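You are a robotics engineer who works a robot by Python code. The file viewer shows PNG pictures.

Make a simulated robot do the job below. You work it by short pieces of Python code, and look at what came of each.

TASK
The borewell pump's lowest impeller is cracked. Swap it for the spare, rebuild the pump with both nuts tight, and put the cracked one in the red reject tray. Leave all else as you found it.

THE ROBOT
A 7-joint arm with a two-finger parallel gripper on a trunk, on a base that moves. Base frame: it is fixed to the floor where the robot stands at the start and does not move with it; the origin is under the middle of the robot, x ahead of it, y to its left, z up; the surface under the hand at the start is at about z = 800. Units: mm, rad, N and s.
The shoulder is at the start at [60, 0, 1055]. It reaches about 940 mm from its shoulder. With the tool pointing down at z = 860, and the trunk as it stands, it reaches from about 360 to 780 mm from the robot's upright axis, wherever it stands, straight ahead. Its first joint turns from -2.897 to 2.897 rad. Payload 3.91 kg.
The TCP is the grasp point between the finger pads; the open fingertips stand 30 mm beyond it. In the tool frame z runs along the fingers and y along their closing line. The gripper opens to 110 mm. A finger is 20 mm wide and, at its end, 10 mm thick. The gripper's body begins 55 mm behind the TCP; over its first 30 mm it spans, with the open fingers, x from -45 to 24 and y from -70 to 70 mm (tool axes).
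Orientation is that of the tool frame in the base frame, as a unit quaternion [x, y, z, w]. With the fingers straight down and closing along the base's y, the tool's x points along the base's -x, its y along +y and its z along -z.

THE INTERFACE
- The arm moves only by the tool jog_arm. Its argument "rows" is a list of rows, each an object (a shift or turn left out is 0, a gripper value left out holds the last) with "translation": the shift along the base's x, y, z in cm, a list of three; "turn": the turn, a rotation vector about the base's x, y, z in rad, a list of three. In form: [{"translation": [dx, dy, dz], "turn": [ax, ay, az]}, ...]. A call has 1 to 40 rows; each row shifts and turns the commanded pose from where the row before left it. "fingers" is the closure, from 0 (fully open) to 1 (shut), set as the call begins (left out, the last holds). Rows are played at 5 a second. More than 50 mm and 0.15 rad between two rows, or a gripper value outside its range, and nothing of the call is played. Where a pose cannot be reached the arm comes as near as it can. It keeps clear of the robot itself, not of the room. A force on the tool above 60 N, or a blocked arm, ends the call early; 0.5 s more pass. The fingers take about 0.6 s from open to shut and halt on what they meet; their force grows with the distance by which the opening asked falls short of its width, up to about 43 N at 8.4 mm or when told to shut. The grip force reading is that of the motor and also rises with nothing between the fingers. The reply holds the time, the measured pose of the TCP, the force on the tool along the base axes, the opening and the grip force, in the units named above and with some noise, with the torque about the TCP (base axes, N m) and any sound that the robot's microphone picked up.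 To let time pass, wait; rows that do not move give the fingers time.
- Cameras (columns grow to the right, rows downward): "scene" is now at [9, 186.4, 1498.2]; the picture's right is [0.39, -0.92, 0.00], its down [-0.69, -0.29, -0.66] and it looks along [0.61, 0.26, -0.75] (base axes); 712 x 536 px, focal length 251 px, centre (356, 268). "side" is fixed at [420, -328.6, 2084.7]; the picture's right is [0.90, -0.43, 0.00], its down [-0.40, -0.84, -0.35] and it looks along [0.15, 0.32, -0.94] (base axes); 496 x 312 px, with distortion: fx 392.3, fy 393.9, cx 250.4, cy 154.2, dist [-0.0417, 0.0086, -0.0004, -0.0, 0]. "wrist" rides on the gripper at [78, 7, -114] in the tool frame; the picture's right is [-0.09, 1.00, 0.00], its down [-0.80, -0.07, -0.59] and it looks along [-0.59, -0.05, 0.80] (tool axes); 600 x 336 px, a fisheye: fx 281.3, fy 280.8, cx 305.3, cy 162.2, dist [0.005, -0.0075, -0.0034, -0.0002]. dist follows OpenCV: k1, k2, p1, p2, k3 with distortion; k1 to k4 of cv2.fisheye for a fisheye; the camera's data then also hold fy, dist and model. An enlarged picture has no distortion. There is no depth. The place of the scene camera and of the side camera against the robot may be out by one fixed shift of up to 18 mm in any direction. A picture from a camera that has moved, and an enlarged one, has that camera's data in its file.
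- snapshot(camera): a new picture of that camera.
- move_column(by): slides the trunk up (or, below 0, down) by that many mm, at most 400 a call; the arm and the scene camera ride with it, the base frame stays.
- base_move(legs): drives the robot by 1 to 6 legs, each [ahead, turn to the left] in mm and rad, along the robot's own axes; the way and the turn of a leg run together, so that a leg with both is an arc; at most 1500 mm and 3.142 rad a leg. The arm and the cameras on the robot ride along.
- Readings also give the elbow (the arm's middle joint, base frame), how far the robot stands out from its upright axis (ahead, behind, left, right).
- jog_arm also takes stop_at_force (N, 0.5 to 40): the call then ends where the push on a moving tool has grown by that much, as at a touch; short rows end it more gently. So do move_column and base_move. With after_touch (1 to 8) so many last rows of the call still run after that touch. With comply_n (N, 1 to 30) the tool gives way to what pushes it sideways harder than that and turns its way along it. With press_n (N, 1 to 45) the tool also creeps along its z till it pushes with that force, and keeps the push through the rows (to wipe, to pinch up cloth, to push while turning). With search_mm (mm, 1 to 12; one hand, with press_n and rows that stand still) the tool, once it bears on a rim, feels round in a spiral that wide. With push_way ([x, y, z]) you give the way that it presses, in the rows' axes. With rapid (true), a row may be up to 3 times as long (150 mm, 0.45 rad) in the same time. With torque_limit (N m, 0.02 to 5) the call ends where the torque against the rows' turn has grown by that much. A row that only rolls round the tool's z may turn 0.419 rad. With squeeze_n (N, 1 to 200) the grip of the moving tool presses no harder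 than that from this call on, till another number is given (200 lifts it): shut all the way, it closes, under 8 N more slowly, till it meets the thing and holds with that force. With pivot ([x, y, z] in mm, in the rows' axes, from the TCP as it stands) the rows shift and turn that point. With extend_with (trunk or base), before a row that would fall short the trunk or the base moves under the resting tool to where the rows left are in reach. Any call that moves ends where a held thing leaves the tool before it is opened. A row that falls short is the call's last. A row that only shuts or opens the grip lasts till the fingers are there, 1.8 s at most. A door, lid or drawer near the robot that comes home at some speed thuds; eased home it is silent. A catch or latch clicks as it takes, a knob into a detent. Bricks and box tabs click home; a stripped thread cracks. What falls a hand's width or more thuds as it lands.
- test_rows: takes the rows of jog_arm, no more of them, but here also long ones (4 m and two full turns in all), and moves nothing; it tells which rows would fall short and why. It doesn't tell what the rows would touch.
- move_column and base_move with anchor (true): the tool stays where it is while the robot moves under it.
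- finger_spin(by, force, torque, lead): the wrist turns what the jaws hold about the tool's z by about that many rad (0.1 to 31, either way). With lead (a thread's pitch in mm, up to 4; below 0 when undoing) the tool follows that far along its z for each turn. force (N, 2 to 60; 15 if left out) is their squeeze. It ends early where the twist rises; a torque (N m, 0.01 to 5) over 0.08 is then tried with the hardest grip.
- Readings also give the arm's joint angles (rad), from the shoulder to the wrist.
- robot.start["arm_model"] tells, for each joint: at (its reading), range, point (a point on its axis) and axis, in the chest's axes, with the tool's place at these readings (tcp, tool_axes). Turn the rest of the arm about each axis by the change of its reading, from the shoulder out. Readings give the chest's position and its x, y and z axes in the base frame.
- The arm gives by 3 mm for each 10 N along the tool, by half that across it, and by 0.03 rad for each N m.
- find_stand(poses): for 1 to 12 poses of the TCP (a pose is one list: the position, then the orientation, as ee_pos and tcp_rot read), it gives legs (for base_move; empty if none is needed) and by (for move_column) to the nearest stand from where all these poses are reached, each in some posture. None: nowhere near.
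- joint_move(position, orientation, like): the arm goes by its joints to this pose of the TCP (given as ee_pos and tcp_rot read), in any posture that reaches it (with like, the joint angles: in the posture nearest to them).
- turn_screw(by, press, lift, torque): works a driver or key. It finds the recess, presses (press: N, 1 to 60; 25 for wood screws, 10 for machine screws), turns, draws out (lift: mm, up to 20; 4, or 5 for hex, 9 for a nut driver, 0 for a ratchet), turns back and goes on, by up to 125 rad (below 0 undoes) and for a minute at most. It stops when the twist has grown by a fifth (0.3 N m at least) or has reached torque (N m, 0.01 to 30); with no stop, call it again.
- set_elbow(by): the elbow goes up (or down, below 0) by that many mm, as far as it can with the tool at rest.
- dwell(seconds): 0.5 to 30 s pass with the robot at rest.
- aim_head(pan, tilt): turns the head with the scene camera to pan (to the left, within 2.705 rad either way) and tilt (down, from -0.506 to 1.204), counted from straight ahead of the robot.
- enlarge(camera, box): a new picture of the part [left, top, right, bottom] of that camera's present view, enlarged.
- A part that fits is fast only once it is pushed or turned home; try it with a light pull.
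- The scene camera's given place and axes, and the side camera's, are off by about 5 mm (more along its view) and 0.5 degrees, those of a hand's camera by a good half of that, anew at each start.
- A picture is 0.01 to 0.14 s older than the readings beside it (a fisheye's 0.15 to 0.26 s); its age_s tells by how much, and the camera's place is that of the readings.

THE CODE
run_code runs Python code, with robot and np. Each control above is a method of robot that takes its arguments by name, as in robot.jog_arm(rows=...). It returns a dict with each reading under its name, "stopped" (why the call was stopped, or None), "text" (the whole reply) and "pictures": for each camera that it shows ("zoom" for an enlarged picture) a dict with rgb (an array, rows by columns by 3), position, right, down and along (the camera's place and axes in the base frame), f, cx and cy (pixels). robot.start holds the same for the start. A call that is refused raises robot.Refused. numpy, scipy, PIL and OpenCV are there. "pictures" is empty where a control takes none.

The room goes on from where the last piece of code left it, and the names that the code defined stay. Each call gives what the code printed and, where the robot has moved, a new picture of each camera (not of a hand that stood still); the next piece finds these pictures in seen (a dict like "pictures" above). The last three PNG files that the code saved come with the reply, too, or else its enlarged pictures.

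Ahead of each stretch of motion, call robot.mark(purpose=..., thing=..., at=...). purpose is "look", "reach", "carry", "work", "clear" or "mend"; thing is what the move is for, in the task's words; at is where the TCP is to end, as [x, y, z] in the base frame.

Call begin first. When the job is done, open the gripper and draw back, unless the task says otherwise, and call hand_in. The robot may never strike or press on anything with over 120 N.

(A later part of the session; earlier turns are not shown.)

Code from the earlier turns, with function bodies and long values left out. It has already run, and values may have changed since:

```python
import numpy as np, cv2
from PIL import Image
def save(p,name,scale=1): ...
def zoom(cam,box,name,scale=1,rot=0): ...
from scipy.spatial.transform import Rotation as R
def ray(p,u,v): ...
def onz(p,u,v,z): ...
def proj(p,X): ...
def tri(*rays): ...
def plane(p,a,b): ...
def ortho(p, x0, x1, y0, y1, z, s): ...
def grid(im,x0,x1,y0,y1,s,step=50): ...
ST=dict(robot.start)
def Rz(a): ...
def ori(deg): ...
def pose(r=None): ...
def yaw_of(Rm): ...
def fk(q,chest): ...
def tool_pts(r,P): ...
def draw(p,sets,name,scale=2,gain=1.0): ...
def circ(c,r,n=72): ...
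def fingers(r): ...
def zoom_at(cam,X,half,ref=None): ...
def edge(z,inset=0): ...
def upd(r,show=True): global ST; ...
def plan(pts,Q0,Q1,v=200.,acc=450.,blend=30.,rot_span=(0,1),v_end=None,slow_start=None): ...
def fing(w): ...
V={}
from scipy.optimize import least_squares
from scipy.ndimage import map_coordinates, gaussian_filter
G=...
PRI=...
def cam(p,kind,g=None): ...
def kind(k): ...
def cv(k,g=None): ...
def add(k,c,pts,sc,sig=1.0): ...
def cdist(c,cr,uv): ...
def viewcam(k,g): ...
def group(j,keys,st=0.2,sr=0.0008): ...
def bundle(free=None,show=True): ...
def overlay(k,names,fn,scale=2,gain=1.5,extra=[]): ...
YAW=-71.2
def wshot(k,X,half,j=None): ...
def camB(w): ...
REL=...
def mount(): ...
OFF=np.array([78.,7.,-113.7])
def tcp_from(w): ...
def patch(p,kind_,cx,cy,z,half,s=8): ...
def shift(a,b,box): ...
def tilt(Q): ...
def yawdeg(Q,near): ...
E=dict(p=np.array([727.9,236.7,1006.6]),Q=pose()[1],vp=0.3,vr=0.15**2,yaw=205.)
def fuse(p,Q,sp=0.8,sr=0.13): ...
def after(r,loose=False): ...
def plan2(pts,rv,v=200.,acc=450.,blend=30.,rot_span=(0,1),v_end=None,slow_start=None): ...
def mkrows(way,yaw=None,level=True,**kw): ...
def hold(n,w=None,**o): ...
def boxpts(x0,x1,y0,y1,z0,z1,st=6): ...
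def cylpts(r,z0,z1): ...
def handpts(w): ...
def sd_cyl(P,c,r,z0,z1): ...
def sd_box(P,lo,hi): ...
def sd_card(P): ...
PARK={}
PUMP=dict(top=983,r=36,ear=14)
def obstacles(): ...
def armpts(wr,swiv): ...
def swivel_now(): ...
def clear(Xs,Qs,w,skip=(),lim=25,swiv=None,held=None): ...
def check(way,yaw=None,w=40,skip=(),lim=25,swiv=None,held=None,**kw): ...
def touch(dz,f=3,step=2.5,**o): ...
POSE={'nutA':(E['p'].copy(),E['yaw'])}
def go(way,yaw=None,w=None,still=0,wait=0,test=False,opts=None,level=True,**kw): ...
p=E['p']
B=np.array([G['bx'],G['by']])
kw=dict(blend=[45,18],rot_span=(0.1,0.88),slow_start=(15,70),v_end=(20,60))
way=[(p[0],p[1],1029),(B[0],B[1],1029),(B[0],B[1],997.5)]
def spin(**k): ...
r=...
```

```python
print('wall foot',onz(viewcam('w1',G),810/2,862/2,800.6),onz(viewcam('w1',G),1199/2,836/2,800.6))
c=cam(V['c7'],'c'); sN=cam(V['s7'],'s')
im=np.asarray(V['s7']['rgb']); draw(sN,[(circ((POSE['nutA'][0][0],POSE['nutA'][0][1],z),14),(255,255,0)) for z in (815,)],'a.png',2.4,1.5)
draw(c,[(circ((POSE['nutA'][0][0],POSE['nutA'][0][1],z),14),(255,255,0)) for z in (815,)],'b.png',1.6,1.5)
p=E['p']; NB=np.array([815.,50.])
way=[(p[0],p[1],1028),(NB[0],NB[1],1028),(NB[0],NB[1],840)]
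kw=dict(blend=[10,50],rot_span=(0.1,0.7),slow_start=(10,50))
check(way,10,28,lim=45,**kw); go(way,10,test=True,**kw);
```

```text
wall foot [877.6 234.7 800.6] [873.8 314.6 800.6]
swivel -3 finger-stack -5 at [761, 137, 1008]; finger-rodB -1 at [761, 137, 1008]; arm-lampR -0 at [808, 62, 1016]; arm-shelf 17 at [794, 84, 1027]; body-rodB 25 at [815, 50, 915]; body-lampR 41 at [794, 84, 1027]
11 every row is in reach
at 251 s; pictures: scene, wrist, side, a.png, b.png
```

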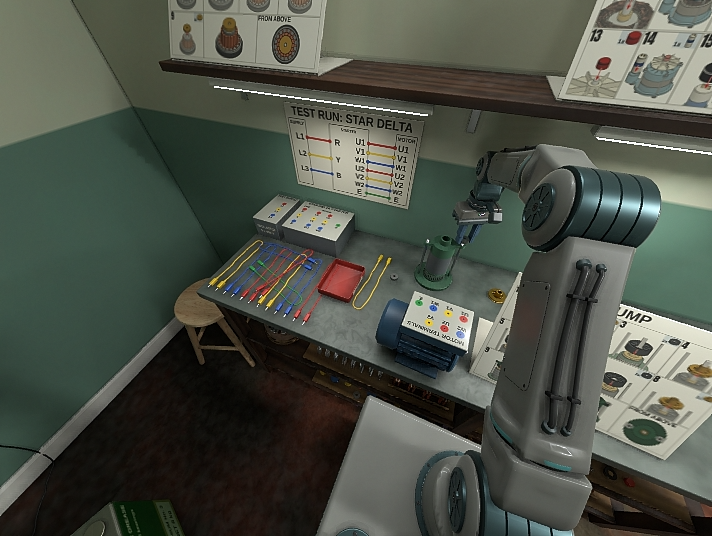

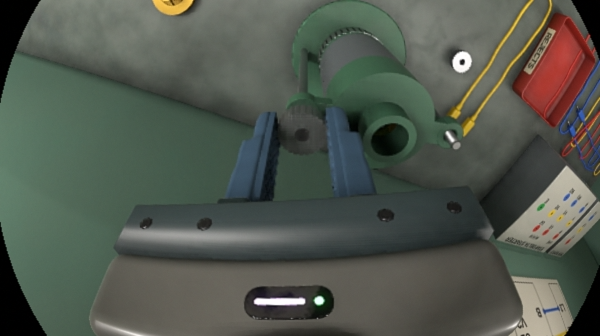

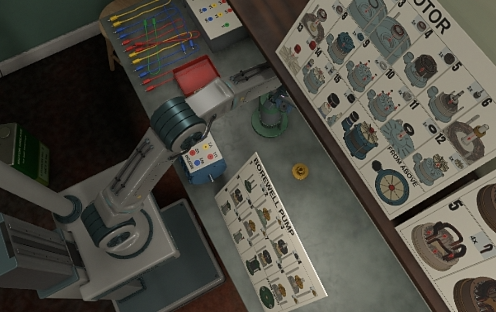

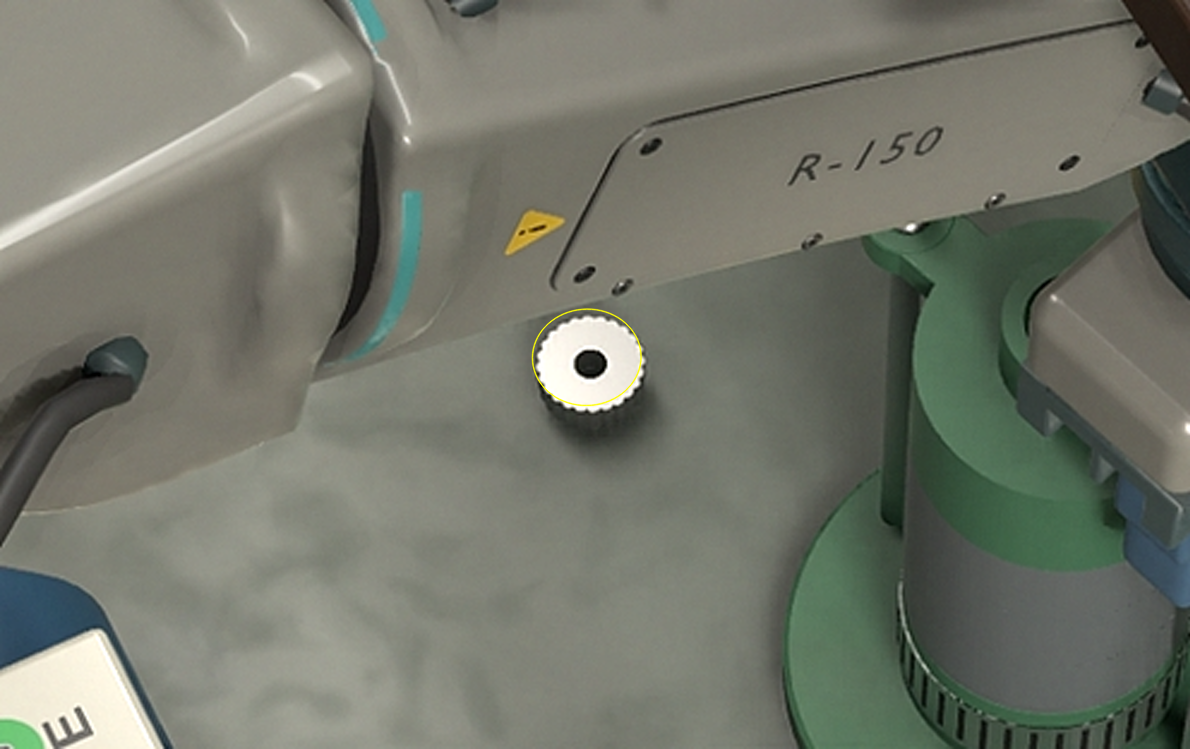

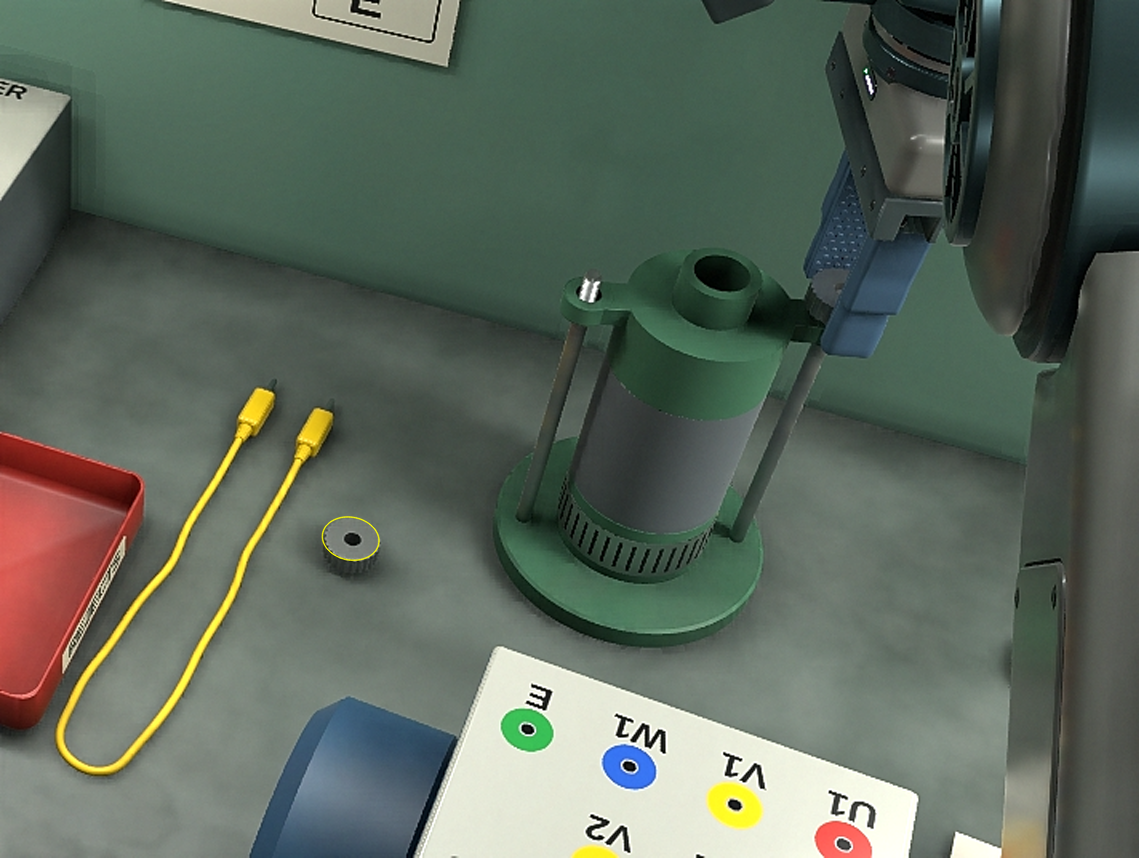

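```python
_obs=obstacles
def obstacles():
    o=_obs(); o['wall']=lambda P:(888-0.05*P[:,1]-P[:,0]); o['tray']=lambda P:sd_box(P,(500,405,800),(660,535,828)); return o
print(tri(ray(cv('s0'),666/2,105/2),ray(cam(V['c0b'],'c'),776/1.6,107/1.6)))
NB=np.array([700.,80.])
way=[(p[0],p[1],1026),(NB[0]+12,NB[1]+11,1022),(NB[0],NB[1],940),(NB[0],NB[1],840)]
kw=dict(blend=[9,35,30],rot_span=(0.1,0.7),slow_start=(10,50))
for y in (10,-20,-50):
    for sw in (0.15,-0.2): check(way,y,28,lim=40,swiv=sw,**kw)
```

```text
(array([ 677.8,   23.1, 1329.5]), [2.7, 2.7])
swivel 9 finger-stack -5 at [761, 137, 1008]; finger-rodB -1 at [761, 137, 1008]; body-stack 18 at [700, 80, 916]; body-rodB 20 at [700, 80, 916]; arm-shelf 23 at [757, 133, 1025]; finger-plate 23 at [700, 80, 840]; cam-card 28 at [703, 82, 955]
swivel -11 finger-stack -5 at [761, 137, 1008]; finger-rodB -1 at [761, 137, 1008]; body-stack 18 at [700, 80, 916]; body-rodB 20 at [700, 80, 916]; arm-shelf 21 at [757, 133, 1025]; finger-plate 23 at [700, 80, 840]; cam-card 28 at [703, 82, 955]; arm-card 30 at [700, 80, 840]; arm-lampR 32 at [719, 98, 1016]
swivel 9 finger-stack -5 at [761, 137, 1008]; finger-rodB -1 at [761, 137, 1008]; body-rodB 7 at [700, 80, 914]; body-stack 21 at [700, 80, 914]; arm-shelf 23 at [758, 133, 1025]; finger-plate 25 at [700, 80, 840]
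swivel -11 finger-stack -5 at [761, 137, 1008]; finger-rodB -1 at [761, 137, 1008]; body-rodB 7 at [700, 80, 914]; arm-shelf 21 at [758, 133, 1025]; body-stack 21 at [700, 80, 914]; finger-plate 25 at [700, 80, 840]; arm-card 30 at [700, 80, 840]; arm-lampR 32 at [724, 102, 1020]
swivel 9 finger-stack -5 at [761, 137, 1008]; finger-rodB -1 at [761, 137, 1008]; body-rodB 11 at [700, 80, 910]; body-stack 16 at [701, 81, 932]; finger-plate 23 at [700, 80, 840]; arm-shelf 23 at [758, 134, 1025]
swivel -11 finger-stack -5 at [761, 137, 1008]; finger-rodB -1 at [761, 137, 1008]; body-rodB 11 at [700, 80, 910]; body-stack 16 at [701, 81, 932]; arm-shelf 21 at [758, 134, 1025]; finger-plate 23 at [700, 80, 840]; arm-card 30 at [700, 80, 840]; arm-lampR 32 at [722, 100, 1019]
at 251 s; pictures: none, as the robot has not moved
```

```python
NB=np.array([703.,76.])
way=[(p[0],p[1],1026),(NB[0]+12,NB[1]+11,1022),(NB[0],NB[1],940),(NB[0],NB[1],838)]
robot.mark(purpose='carry',thing='right pump nut',at=[NB[0],NB[1],831])
go(way,yaw=10,**kw)
r=touch(10,3)
wshot('w9',[NB[0],NB[1],812],55); overlay('w9',[],'a.png',1.6,1.5)
V['s9']=zoom_at('side',[680,60,950],70); overlay('s9',[],'b.png',2.4,1.6)
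```

```text
t=253.2 est=[703.2  76.2 838.6] yaw=10.01 tilt=[-0.02, 0.09] read-pred=[1.  0.1 1.7] cam-pred=[-0.3  0.5  0.4] w=26.3 ff=41.8 F=[0.7, 0.6, -1.1] T=[0.01, 0.0, 0.01] elbow=[458.0, 43.2, 1294.5]
t=254.7 est=[701.9  75.3 833. ] yaw=10.03 tilt=[-0.02, 0.13] read-pred=[-2.4 -1.3  4.6] cam-pred=[-0.2 -0.6  4.3] w=26.3 ff=41.6 F=[-0.7, -0.2, -0.2] T=[0.05, 0.0, 0.05] elbow=[459.4, 44.0, 1292.6]
     stopped in row 4: the force on the tool changed by as much as was asked; the commanded pose now lies on the row's line, as far along as the tool got
at 255 s; pictures: scene, wrist, side, a.png, b.png
```

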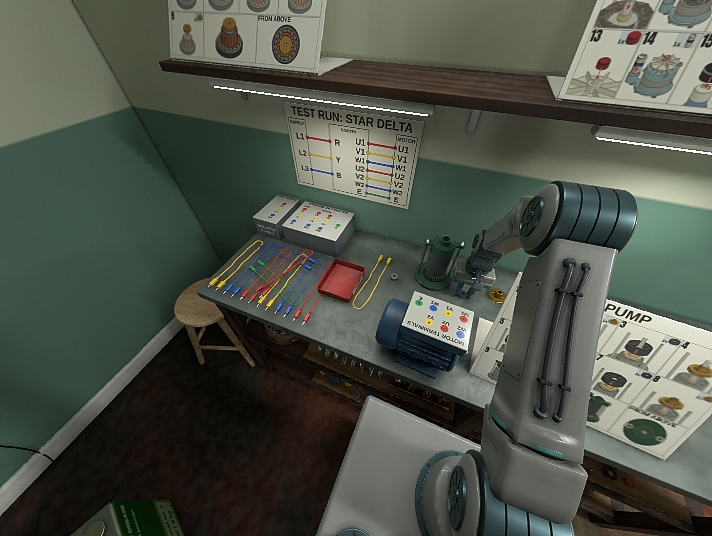

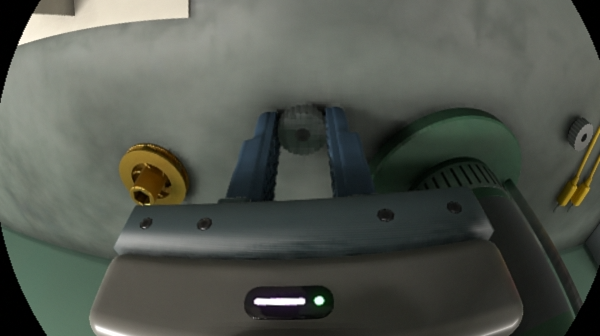

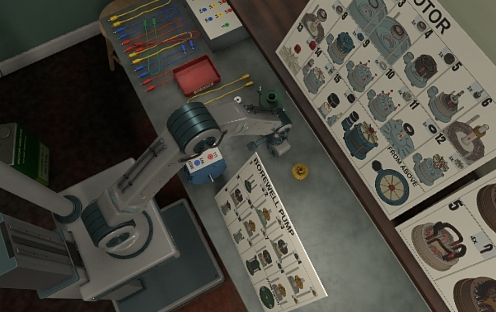

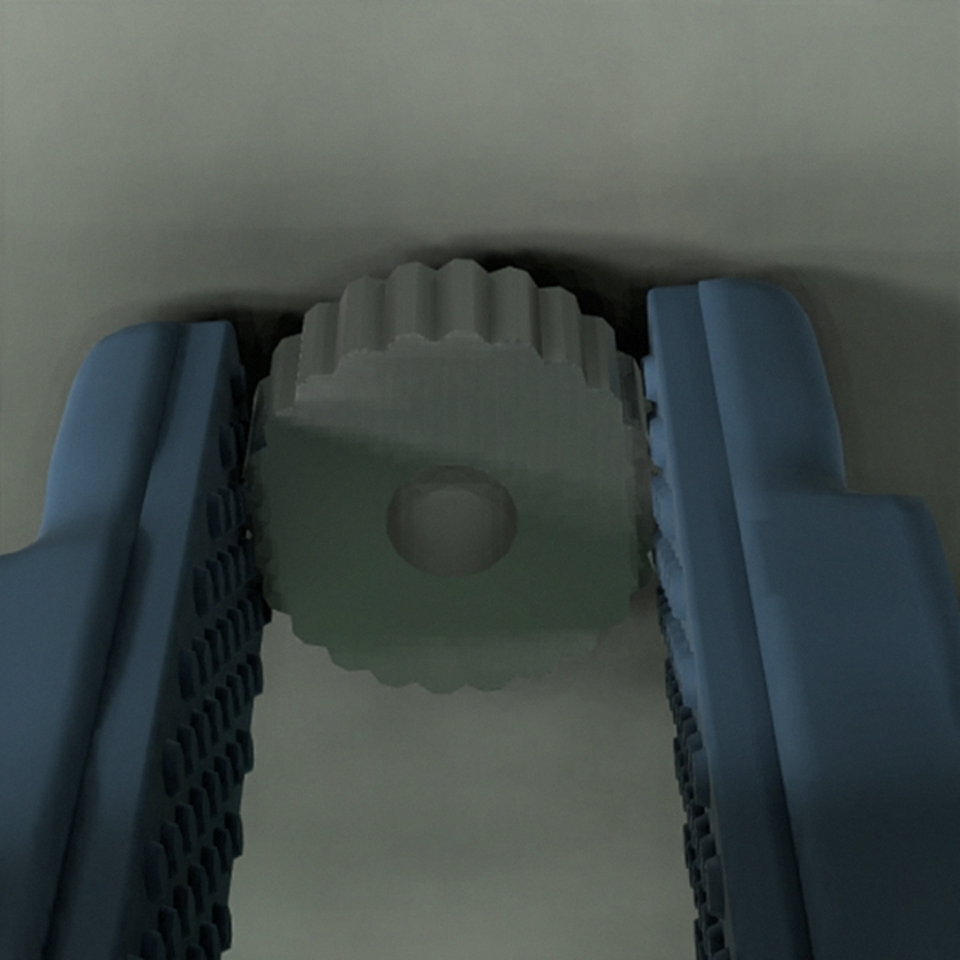

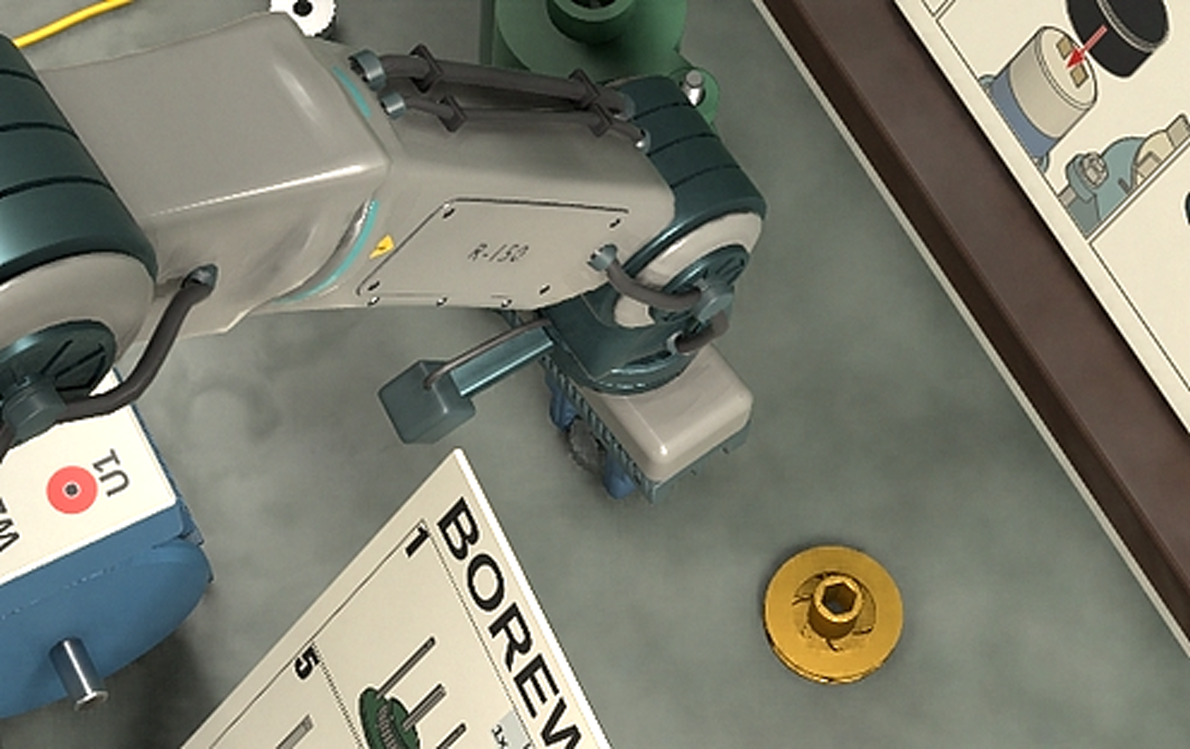

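```python
print(ST['chest position'],ST['trunk travel left (down, up)'])
POSE['nutB']=(E['p'].copy(),E['yaw']); PARK['nutB']=((E['p'][0],E['p'][1]),14,15)
PUMP.update(top=965,ear=11)
p=E['p']; PC=np.array([G['px'],G['py']])
way=[(p[0],p[1],1024),(PC[0],PC[1],1024),(PC[0],PC[1],972)]
kw=dict(blend=[45,22],rot_span=(0.25,0.88),slow_start=(15,70),v_end=(25,70))
check(way,YAW,82,skip=('nutB',),lim=30,**kw)
```

```text
[102.2, 3.6, 1054.9] [-500.0, 110.0]
swivel 0 finger-stack 5 at [745, 186, 995]; finger-plate 5 at [703, 76, 833]; finger-rodB 10 at [710, 96, 1020]; body-stack 20 at [703, 76, 833]; body-rodB 25 at [703, 76, 833]; arm-shelf 27 at [738, 169, 1024]
at 255 s; pictures: none, as the robot has not moved
```

```python
robot.mark(purpose='reach',thing='pump head',at=[PC[0],PC[1],972])
go(way,yaw=YAW,w=82,wait=3,**kw)
wshot('w10',[PC[0]-8,PC[1]+22,965],95,10); overlay('w10',['spo','spi','ht'],'a.png',2,1.5)
V['c10']=zoom_at('scene',[745,186,950],59); overlay('c10',['ht'],'b.png',1.6,1.6)
```

```text
t=259.5 est=[745.1 186.  971.4] yaw=-71.22 tilt=[0.01, -0.03] read-pred=[ 1.3 -0.  -0.3] cam-pred=[ 0.6  0.6 -2.3] w=81.4 ff=0.0 F=[-0.8, 0.2, -0.8] T=[-0.03, -0.01, 0.02] elbow=[422.9, 125.1, 1306.7]
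at 259 s; pictures: scene, wrist, side, a.png, b.png
```

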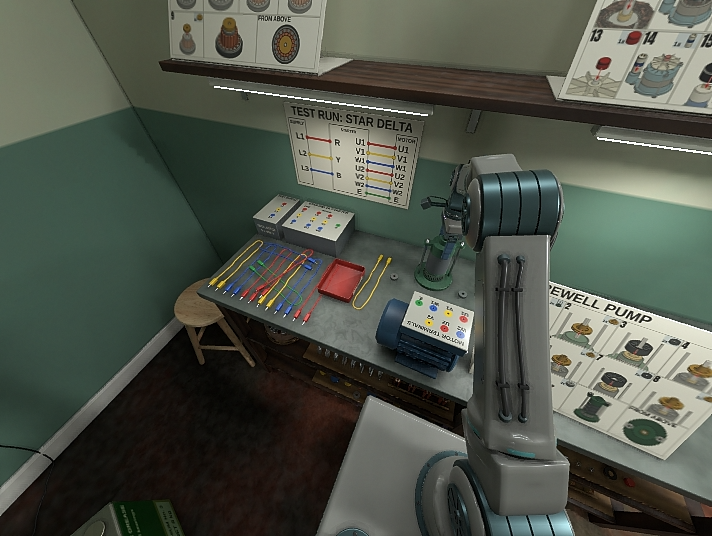

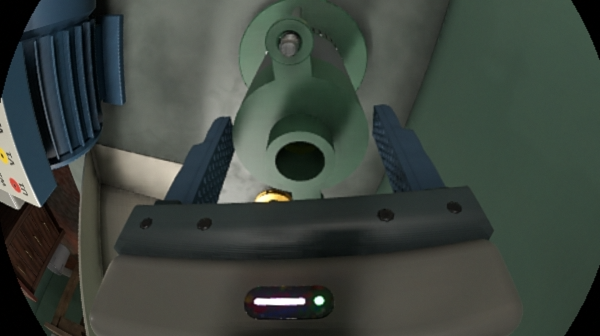

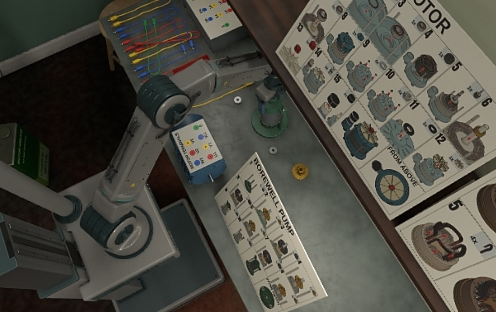

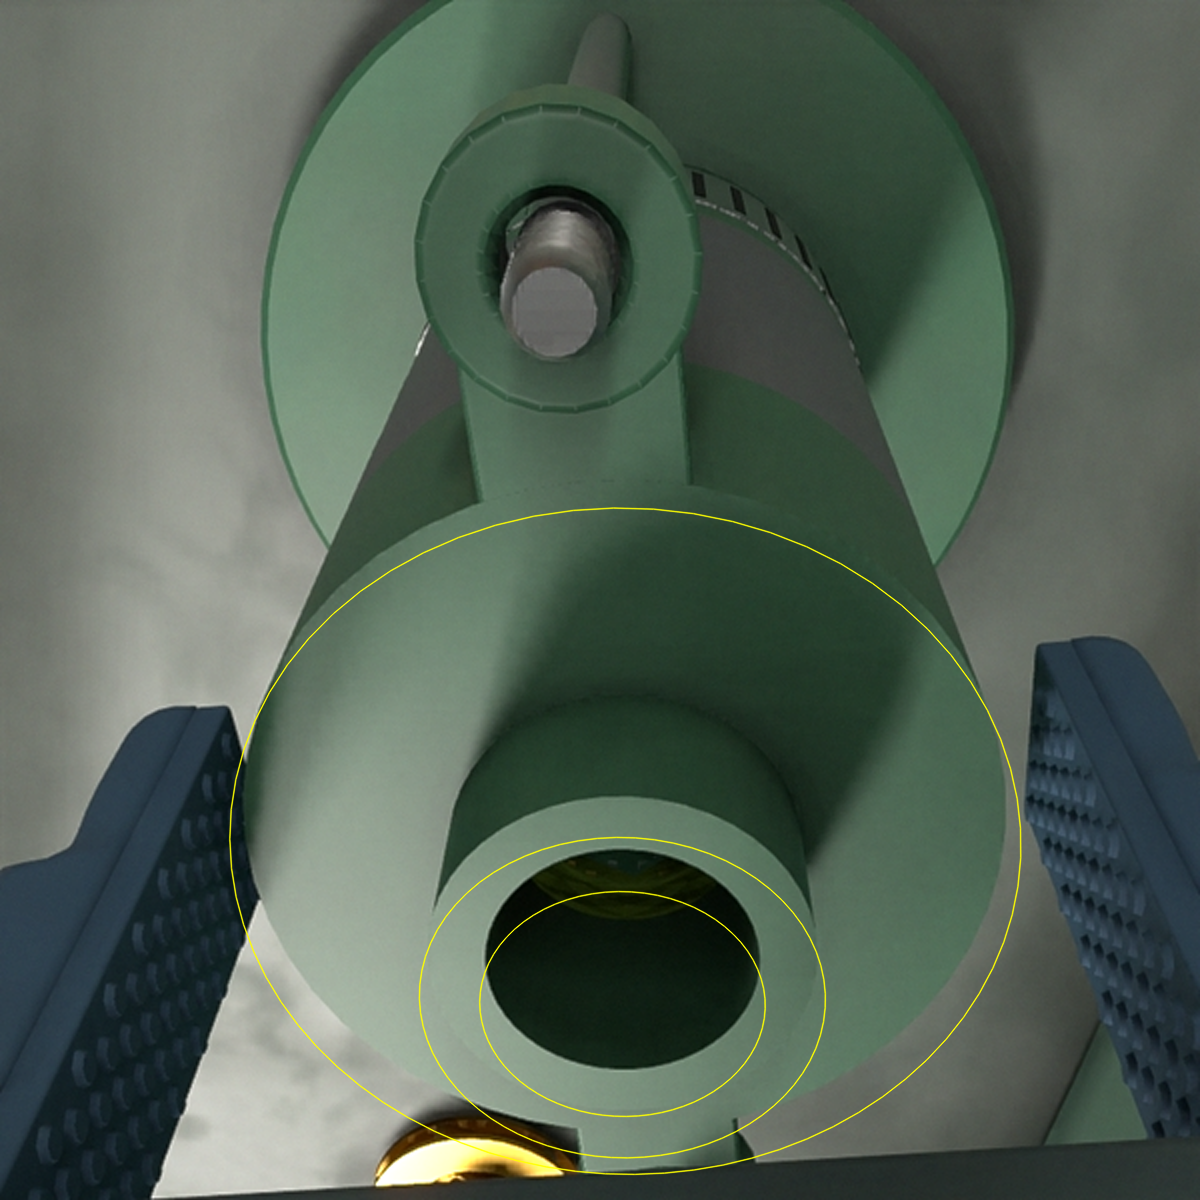

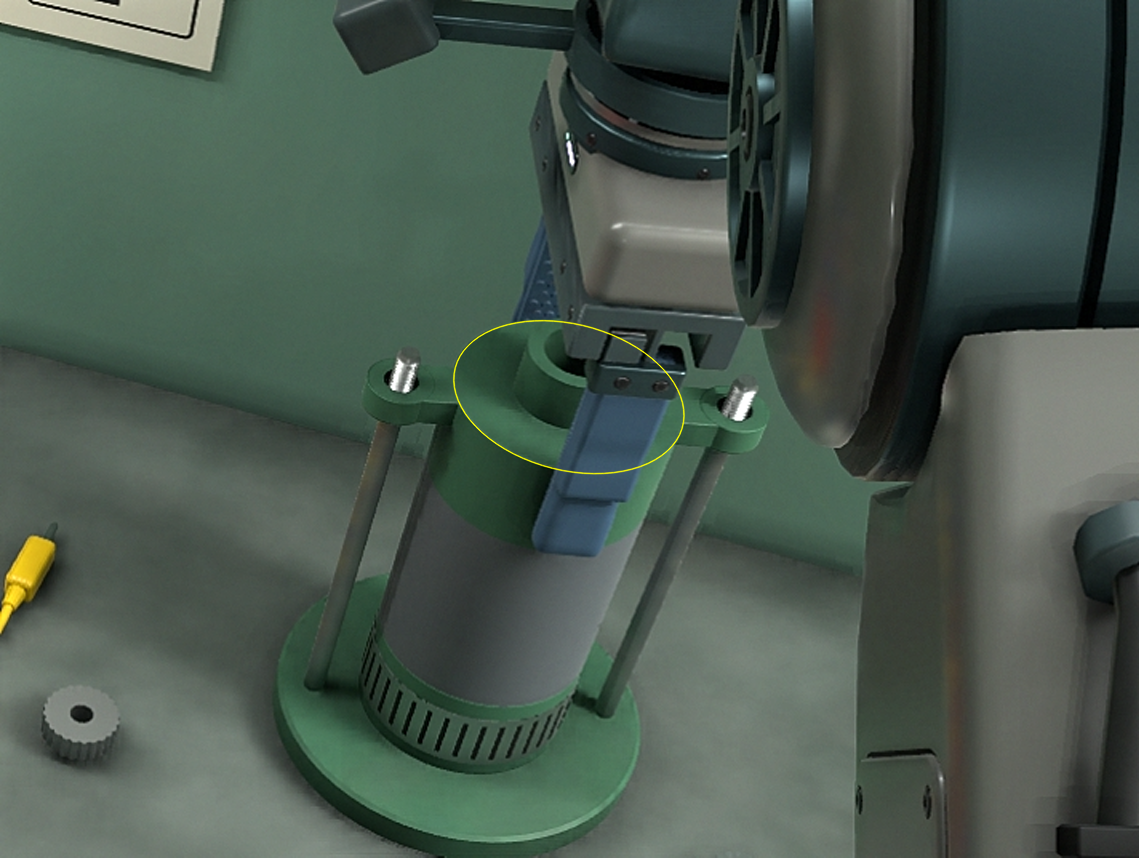

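```python
OFFm,MR,sd=mount(); print('mean offset',np.round(OFFm,2).tolist(),sd,len(REL))
def camAt(view,p,Q):
    q=dict(view); q['position']=p+Q.apply(OFF); B=(Q*MR).as_matrix(); q['right'],q['down'],q['along']=B.T
    return cam(q,'w')
def edges(view,c,P3,T3,rng,pol=0,sig=1.0):
    """P3 model points, T3 tangents; returns found pixel, normal, strength"""
    img=np.sqrt(np.asarray(view['rgb']).astype(float)+4)
    img=np.stack([gaussian_filter(img[...,i],sig) for i in range(3)],-1)
    a=proj(c,P3); t=proj(c,P3+T3*0.01)-a; t/=np.linalg.norm(t,axis=1)[:,None]; n=np.stack([t[:,1],-t[:,0]],1)
    s=np.arange(-rng,rng+0.01,0.25); out=[]
    prof=0
    for k in (-2,-1,0,1,2):
        uv=a[:,None,:]+s[None,:,None]*n[:,None,:]+k*t[:,None,:]-0.5
        prof=prof+np.stack([map_coordinates(img[...,i],[uv[...,1],uv[...,0]],order=1,mode='nearest') for i in range(3)],-1)/5
    g=np.gradient(prof,axis=1)*4
    m=np.linalg.norm(g,axis=2) if pol==0 else np.maximum(pol*g.sum(2)/1.73,0)
    i=m.argmax(1); h,w=img.shape[:2]
    ok=(i>0)&(i<len(s)-1)&(a[:,0]>3)&(a[:,0]<w-3)&(a[:,1]>3)&(a[:,1]<h-3)&(m.max(1)>0.08)
    return a+s[i][:,None]*n,n,m.max(1),ok
def arc(c,r,a0=0,a1=360,n=60):
    t=np.radians(np.linspace(a0,a1,n)); return np.array(c,float)+np.stack([r*np.cos(t),r*np.sin(t),0*t],1),np.stack([-np.sin(t),np.cos(t),0*t],1)
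def seg(a,b,n=20,lo=0.1,hi=0.9):
    a=np.array(a,float);b=np.array(b,float); t=np.linspace(lo,hi,n)[:,None]; return a+(b-a)*t,np.tile((b-a)/np.linalg.norm(b-a),(n,1))
def efit(view,model,x0,sig0,rngs=(14,7,3,2),name=None,scale=2,gain=1.5,quiet=False):
    """model(x)->(camera,[(P,T),...]); fits x to the edges, with priors sig0"""
    x=np.array(x0,float); x0=x.copy(); sig0=np.array(sig0,float)
    for rng in rngs:
        c,cur=model(x); P=np.vstack([a for a,b in cur]); T=np.vstack([b for a,b in cur])
        uv,n,st,ok=edges(view,c,P,T,rng); wt=np.minimum(st/0.4,1)*ok
        def res(y):
            c,cur=model(y); P=np.vstack([a for a,b in cur]); e=((proj(c,P)-uv)*n).sum(1); s_=max(0.5,rng/6)
            return np.r_[wt*np.sign(e)*np.sqrt(np.log1p((e/s_)**2))*0.6,(y-x0)/sig0]
        s=least_squares(res,x,x_scale=sig0); x=s.x
    c,cur=model(x); P=np.vstack([a for a,b in cur]); e=((proj(c,P)-uv)*n).sum(1)
    sd=np.sqrt(np.diag(np.linalg.pinv(s.jac.T@s.jac)))
    if not quiet: print('fit',np.round(x,2).tolist(),'sd',np.round(sd,2).tolist(),'inl',int((ok&(abs(e)<0.8)).sum()),'/',len(e))
    if name:
        im=np.clip(np.asarray(view['rgb']).astype(float)*gain,0,255).astype(np.uint8); im=cv2.resize(im,None,fx=scale,fy=scale,interpolation=cv2.INTER_CUBIC)
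        for q,o,ee in zip(proj(c,P),ok,e): cv2.circle(im,tuple(int(round(v)) for v in q*scale-0.5),1,(0,255,255) if (o and abs(ee)<0.8) else (255,0,0),-1)
        Image.fromarray(im).save(name)
    return x
def posemodel(view,p,Q,curves):
    def m(x): return camAt(view,p+x[:3],R.from_rotvec(np.radians(x[3:6]))*Q),curves(x[6:])
    return m
pc=lambda z:(G['px'],G['py'],z)
def cur(y): return [arc(pc(G['zsp']),G['rsi']),arc(pc(G['zsp']),G['rso'],20,200),arc(pc(G['zht']),G['rb'],-50,90),arc(pc(G['zht']),G['rb'],130,270),arc(pc(G['zpl']),G['rpl'],0,70),arc(pc(G['zpl']),G['rpl'],150,220),
    arc((G['ax'],G['ay'],y[0]),y[1],n=30),arc((G['ax'],G['ay'],G['zht']),y[2],-40,260)]
x=efit(V['w10'],posemodel(V['w10'],E['p'],E['Q'],cur),[0]*6+[976,3,11],[1.5]*3+[0.15]*3+[2,0.5,0.5],name='a.png')
```

```text
mean offset [78.28, 7.29, -112.62] [1.1 0.9 0.8] 13
fit [0.07, 0.76, 4.75, -0.08, -0.12, 0.2, 977.12, 2.9, 11.04] sd [0.02, 0.04, 0.06, 0.03, 0.02, 0.04, 0.18, 0.02, 0.04] inl 341 / 450
at 259 s; pictures: a.png
```

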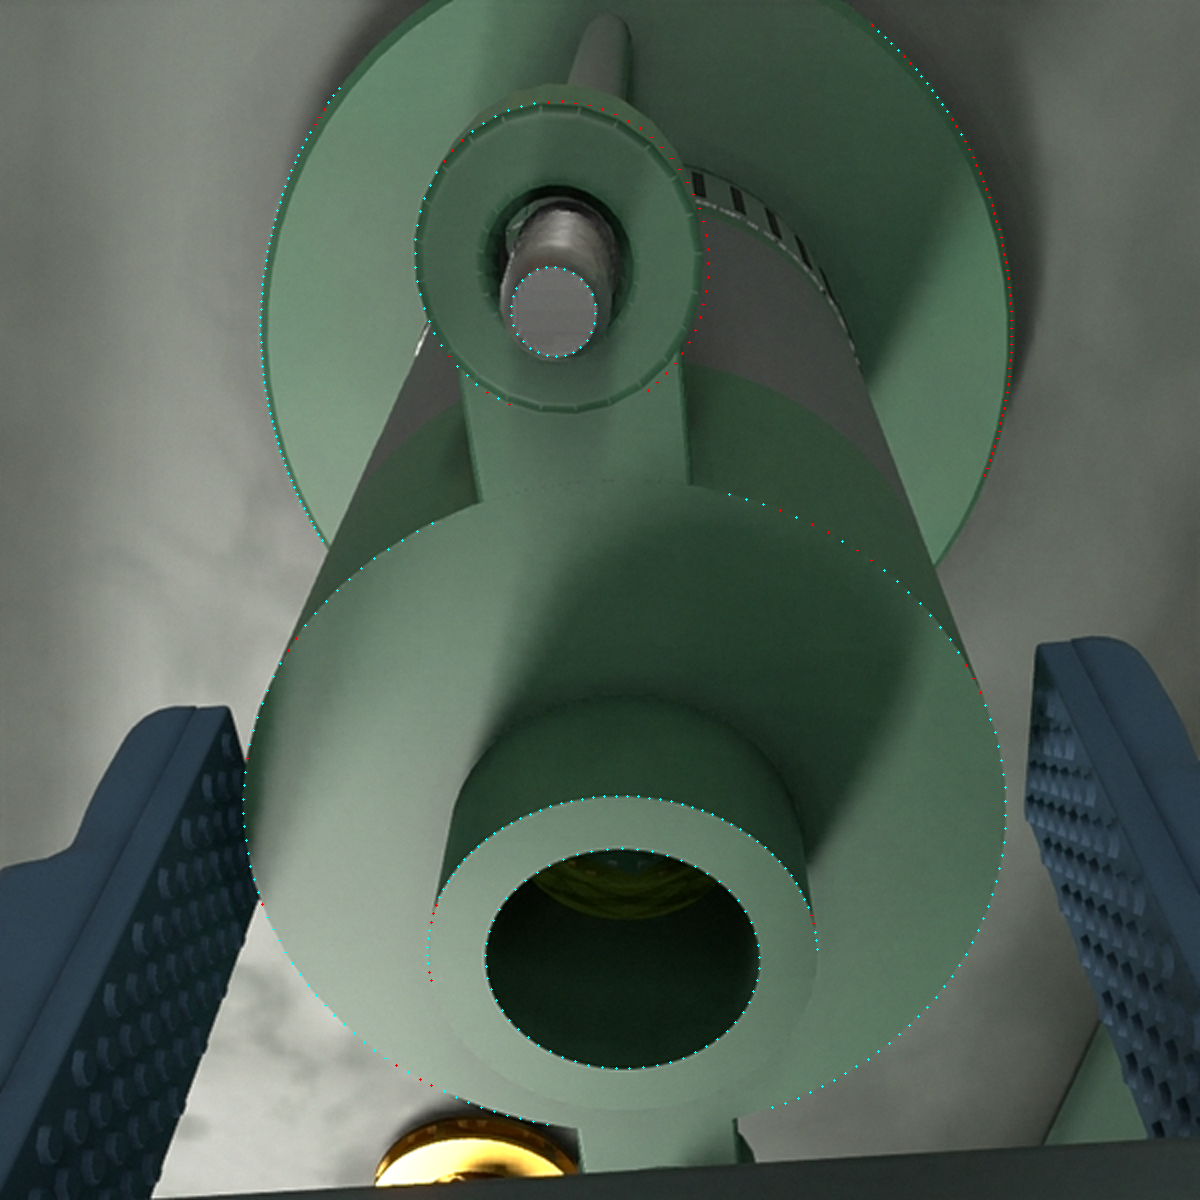

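```python
wshot('w10b',[PC[0]-8,PC[1]+22,965],95)
print(V['w10b']['age_s'],V['w10']['age_s'],V['w10b']['position'],V['w10']['position'])
x=efit(V['w10b'],posemodel(V['w10b'],E['p'],E['Q'],cur),[0]*6+[976,3,11],[1.5]*3+[0.15]*3+[2,0.5,0.5],name='a.png',scale=1.5)
```

```text
0.242 0.242 [ 726.8  262.5 1083.5] [ 726.8  262.5 1083.5]
fit [0.07, 0.77, 4.76, -0.08, -0.12, 0.18, 977.09, 2.91, 11.0] sd [0.02, 0.04, 0.06, 0.03, 0.02, 0.04, 0.18, 0.03, 0.04] inl 341 / 450
at 259 s; pictures: a.png
```

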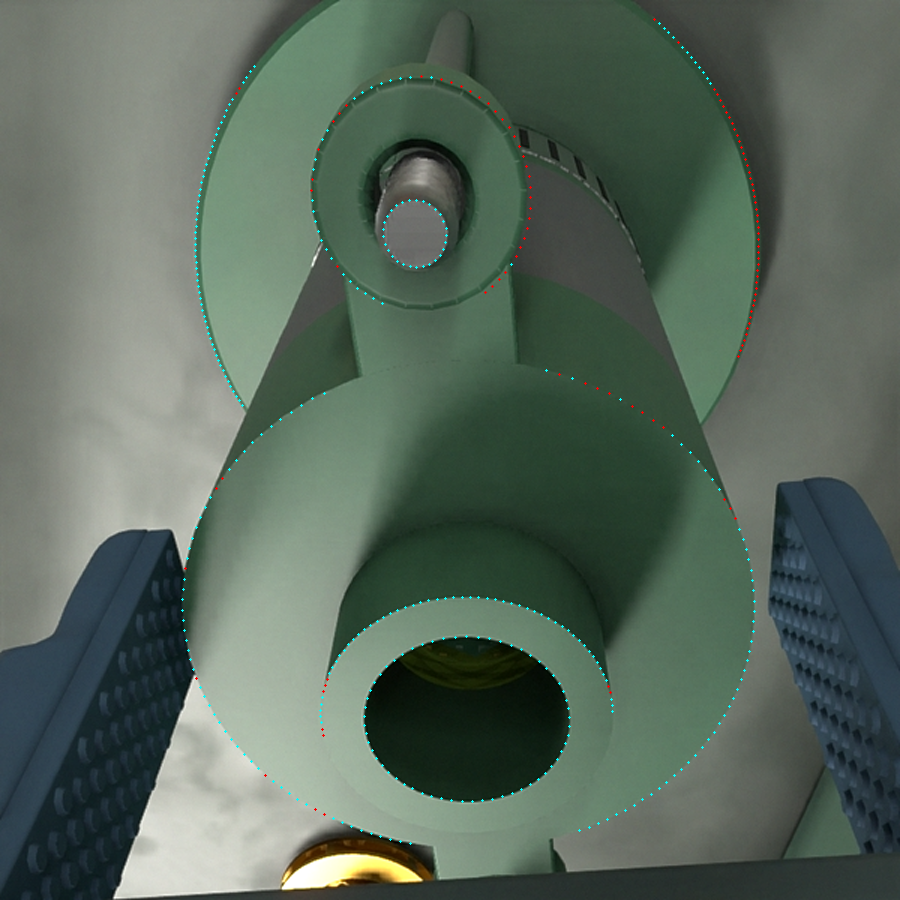

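```python
hold(2,w=0)
wshot('w11',[PC[0]-8,PC[1]+22,965],95,11)
x11=efit(V['w11'],posemodel(V['w11'],E['p'],E['Q'],cur),[0]*6+[977,3,11],[1.5]*3+[0.15]*3+[2,0.5,0.5],name='a.png',scale=1.5)
print(E['p']+x11[:3])
HP=np.array([795.,52.])
p=E['p']
way=[(p[0],p[1],1014),(p[0]+52,p[1]+8,1014),(820,130,1005),(HP[0]+5,HP[1]+8,965),(HP[0],HP[1],900),(HP[0],HP[1],852)]
kw=dict(blend=[8,30,30,30,30],rot_span=(0.15,0.7),slow_start=(36,45))
check(way,20,72,lim=30,held=(36,14,36),**kw)
```

```text
t=260.2 est=[745.1 186.  971.2] yaw=-71.24 tilt=[0.02, -0.04] read-pred=[ 0.4 -0.5  0.3] cam-pred=[-0.4  0.4 -1.8] w=72.8 ff=43.0 F=[-0.2, -0.5, 0.4] T=[0.0, 0.03, -0.01] elbow=[422.9, 125.1, 1306.7]
     mean force: [-0.15, -0.61, 0.22]
fit [-0.44, -0.41, -0.72, -0.05, -0.29, -0.35, 977.47, 2.89, 10.54] sd [0.02, 0.03, 0.06, 0.03, 0.02, 0.03, 0.16, 0.03, 0.02] inl 370 / 450
[744.7 185.6 970.4]
swivel 11 held-stack -0 at [745, 186, 971]; finger-stack -0 at [745, 186, 971]; finger-rodB 0 at [807, 166, 1010]; held-rodB 5 at [749, 187, 1013]; held-rodA 6 at [745, 186, 971]; body-wall 14 at [812, 153, 1008]; body-rodB 19 at [797, 55, 924]; arm-wall 24 at [816, 127, 1001]; held-spare 26 at [795, 52, 861]; finger-wall 29 at [807, 166, 1010]; finger-spare 29 at [795, 52, 852]
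at 260 s; pictures: scene, wrist, side, a.png
```

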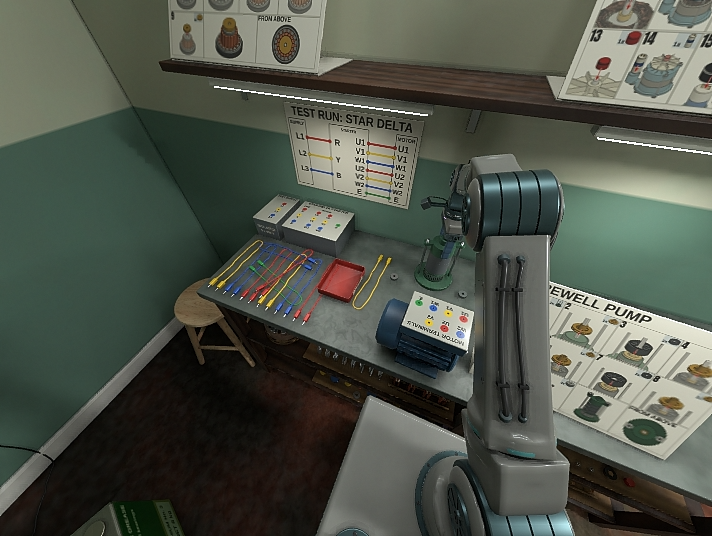

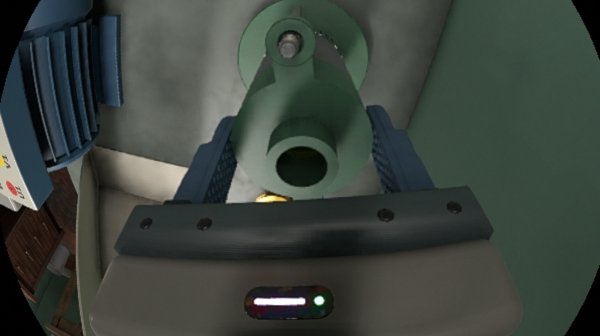

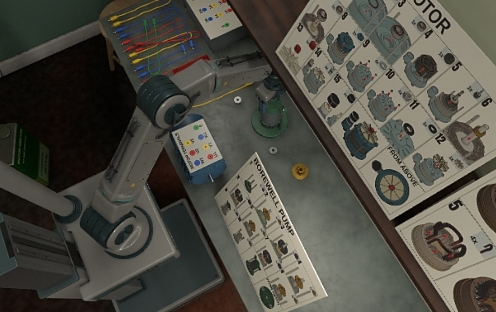

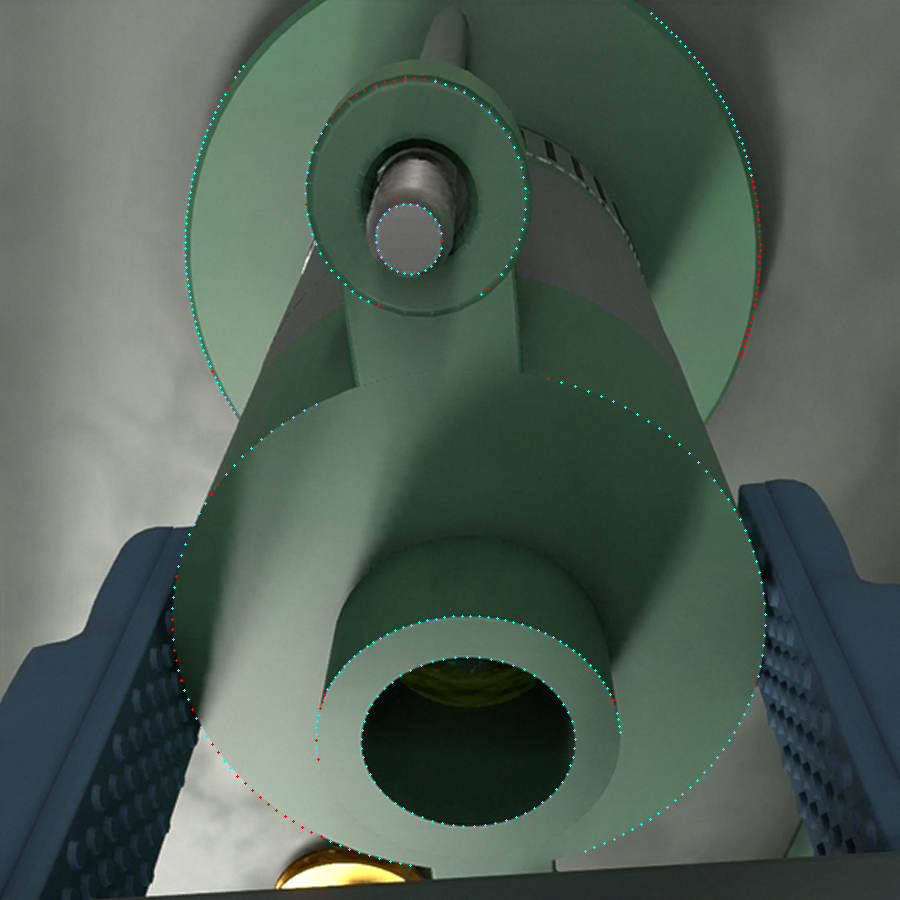

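```python
POSE['head_on']=(E['p'].copy(),E['Q'],E['yaw'])
U=np.array([np.cos(np.radians(YAW+90)),np.sin(np.radians(YAW+90))]); Vv=np.array([-U[1],U[0]])
def uv3(u,v,z): return np.r_[PC+u*U+v*Vv,z]
PUMP.update(top=957,r=11,ear=4)
HP=np.array([790.,55.])
way=[(p[0],p[1],1018),uv3(-62,0,1018),uv3(-66,-90,1005),(HP[0]-25,HP[1]+3,960),(HP[0],HP[1],915),(HP[0],HP[1],852)]
kw=dict(blend=[8,35,45,30,25],rot_span=(0.2,0.75),slow_start=(36,45))
check(way,20,72,lim=30,held=(36,14,36),**kw)
rows,Xs,Qs,_=mkrows(way,20,**kw); print(len(rows)); print(Xs)
```

```text
swivel 11 held-rodB 12 at [745, 186, 971]; held-rodA 13 at [745, 186, 971]; finger-rodB 16 at [730, 73, 989]; held-stack 17 at [701, 167, 1018]; body-rodB 21 at [783, 56, 926]; finger-stack 25 at [745, 186, 971]; held-spare 27 at [790, 55, 862]; finger-spare 27 at [790, 55, 852]; finger-plate 28 at [790, 55, 852]
21
[[ 745.1  186.   971.2]
 [ 745.1  186.   978.2]
 [ 745.1  186.   987. ]
 [ 745.1  186.   995.8]
 [ 745.1  186.  1004.7]
 [ 743.   185.3 1016.2]
 [ 724.6  179.  1018. ]
 [ 701.2  167.5 1017.5]
 [ 693.4  149.8 1015.5]
 [ 695.6  132.9 1013. ]
 [ 700.1  117.8 1010.7]
 [ 705.4  103.9 1007.5]
 [ 712.1   91.5 1003. ]
 [ 720.4   80.8  996.8]
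 [ 730.5   72.6  988.8]
 [ 742.2   67.1  979.1]
 [ 754.7   62.4  967.6]
 [ 768.1   58.3  952.1]
 [ 782.9   55.9  926.4]
 [ 790.    55.   888.6]
 [ 790.    55.   861.6]
 [ 790.    55.   852. ]]
at 260 s; pictures: none, as the robot has not moved
```

```python
robot.mark(purpose='carry',thing='pump head',at=[HP[0],HP[1],844])
def lift(dz,f=15,step=5,still=0,**o):
    n=int(np.ceil(abs(dz)/step)); rows=[{'translation':[0,0,dz/n/10]}]*n+[{'translation':[0,0,0]}]*still
    r=robot.jog_arm(rows=rows,stop_at_force=f,**o); E['p']=E['p']+[0,0,dz]; E['vp']+=0.02
    return after(r)
r=lift(44,18,still=1)
wshot('w12',[PC[0]-8,PC[1]+22,965],95,12); overlay('w12',[],'a.png',1.5,1.5)
V['c12']=zoom_at('scene',[745,186,950],59); overlay('c12',['hb'],'b.png',1.6,1.6)
V['s12']=zoom_at('side',[745,186,950],42); overlay('s12',['hb'],'c.png',2.4,1.6)
```

```text
t=262.6 est=[ 745.   185.8 1015. ] yaw=-71.24 tilt=[0.01, -0.04] read-pred=[-0.2 -0.9 -0.8] cam-pred=[-0.5 -0.  -0.5] w=72.8 ff=43.1 F=[0.0, 0.2, -5.8] T=[-0.01, 0.0, 0.02] elbow=[411.9, 119.7, 1320.7]
at 263 s; pictures: scene, wrist, side, a.png, b.png, c.png
```

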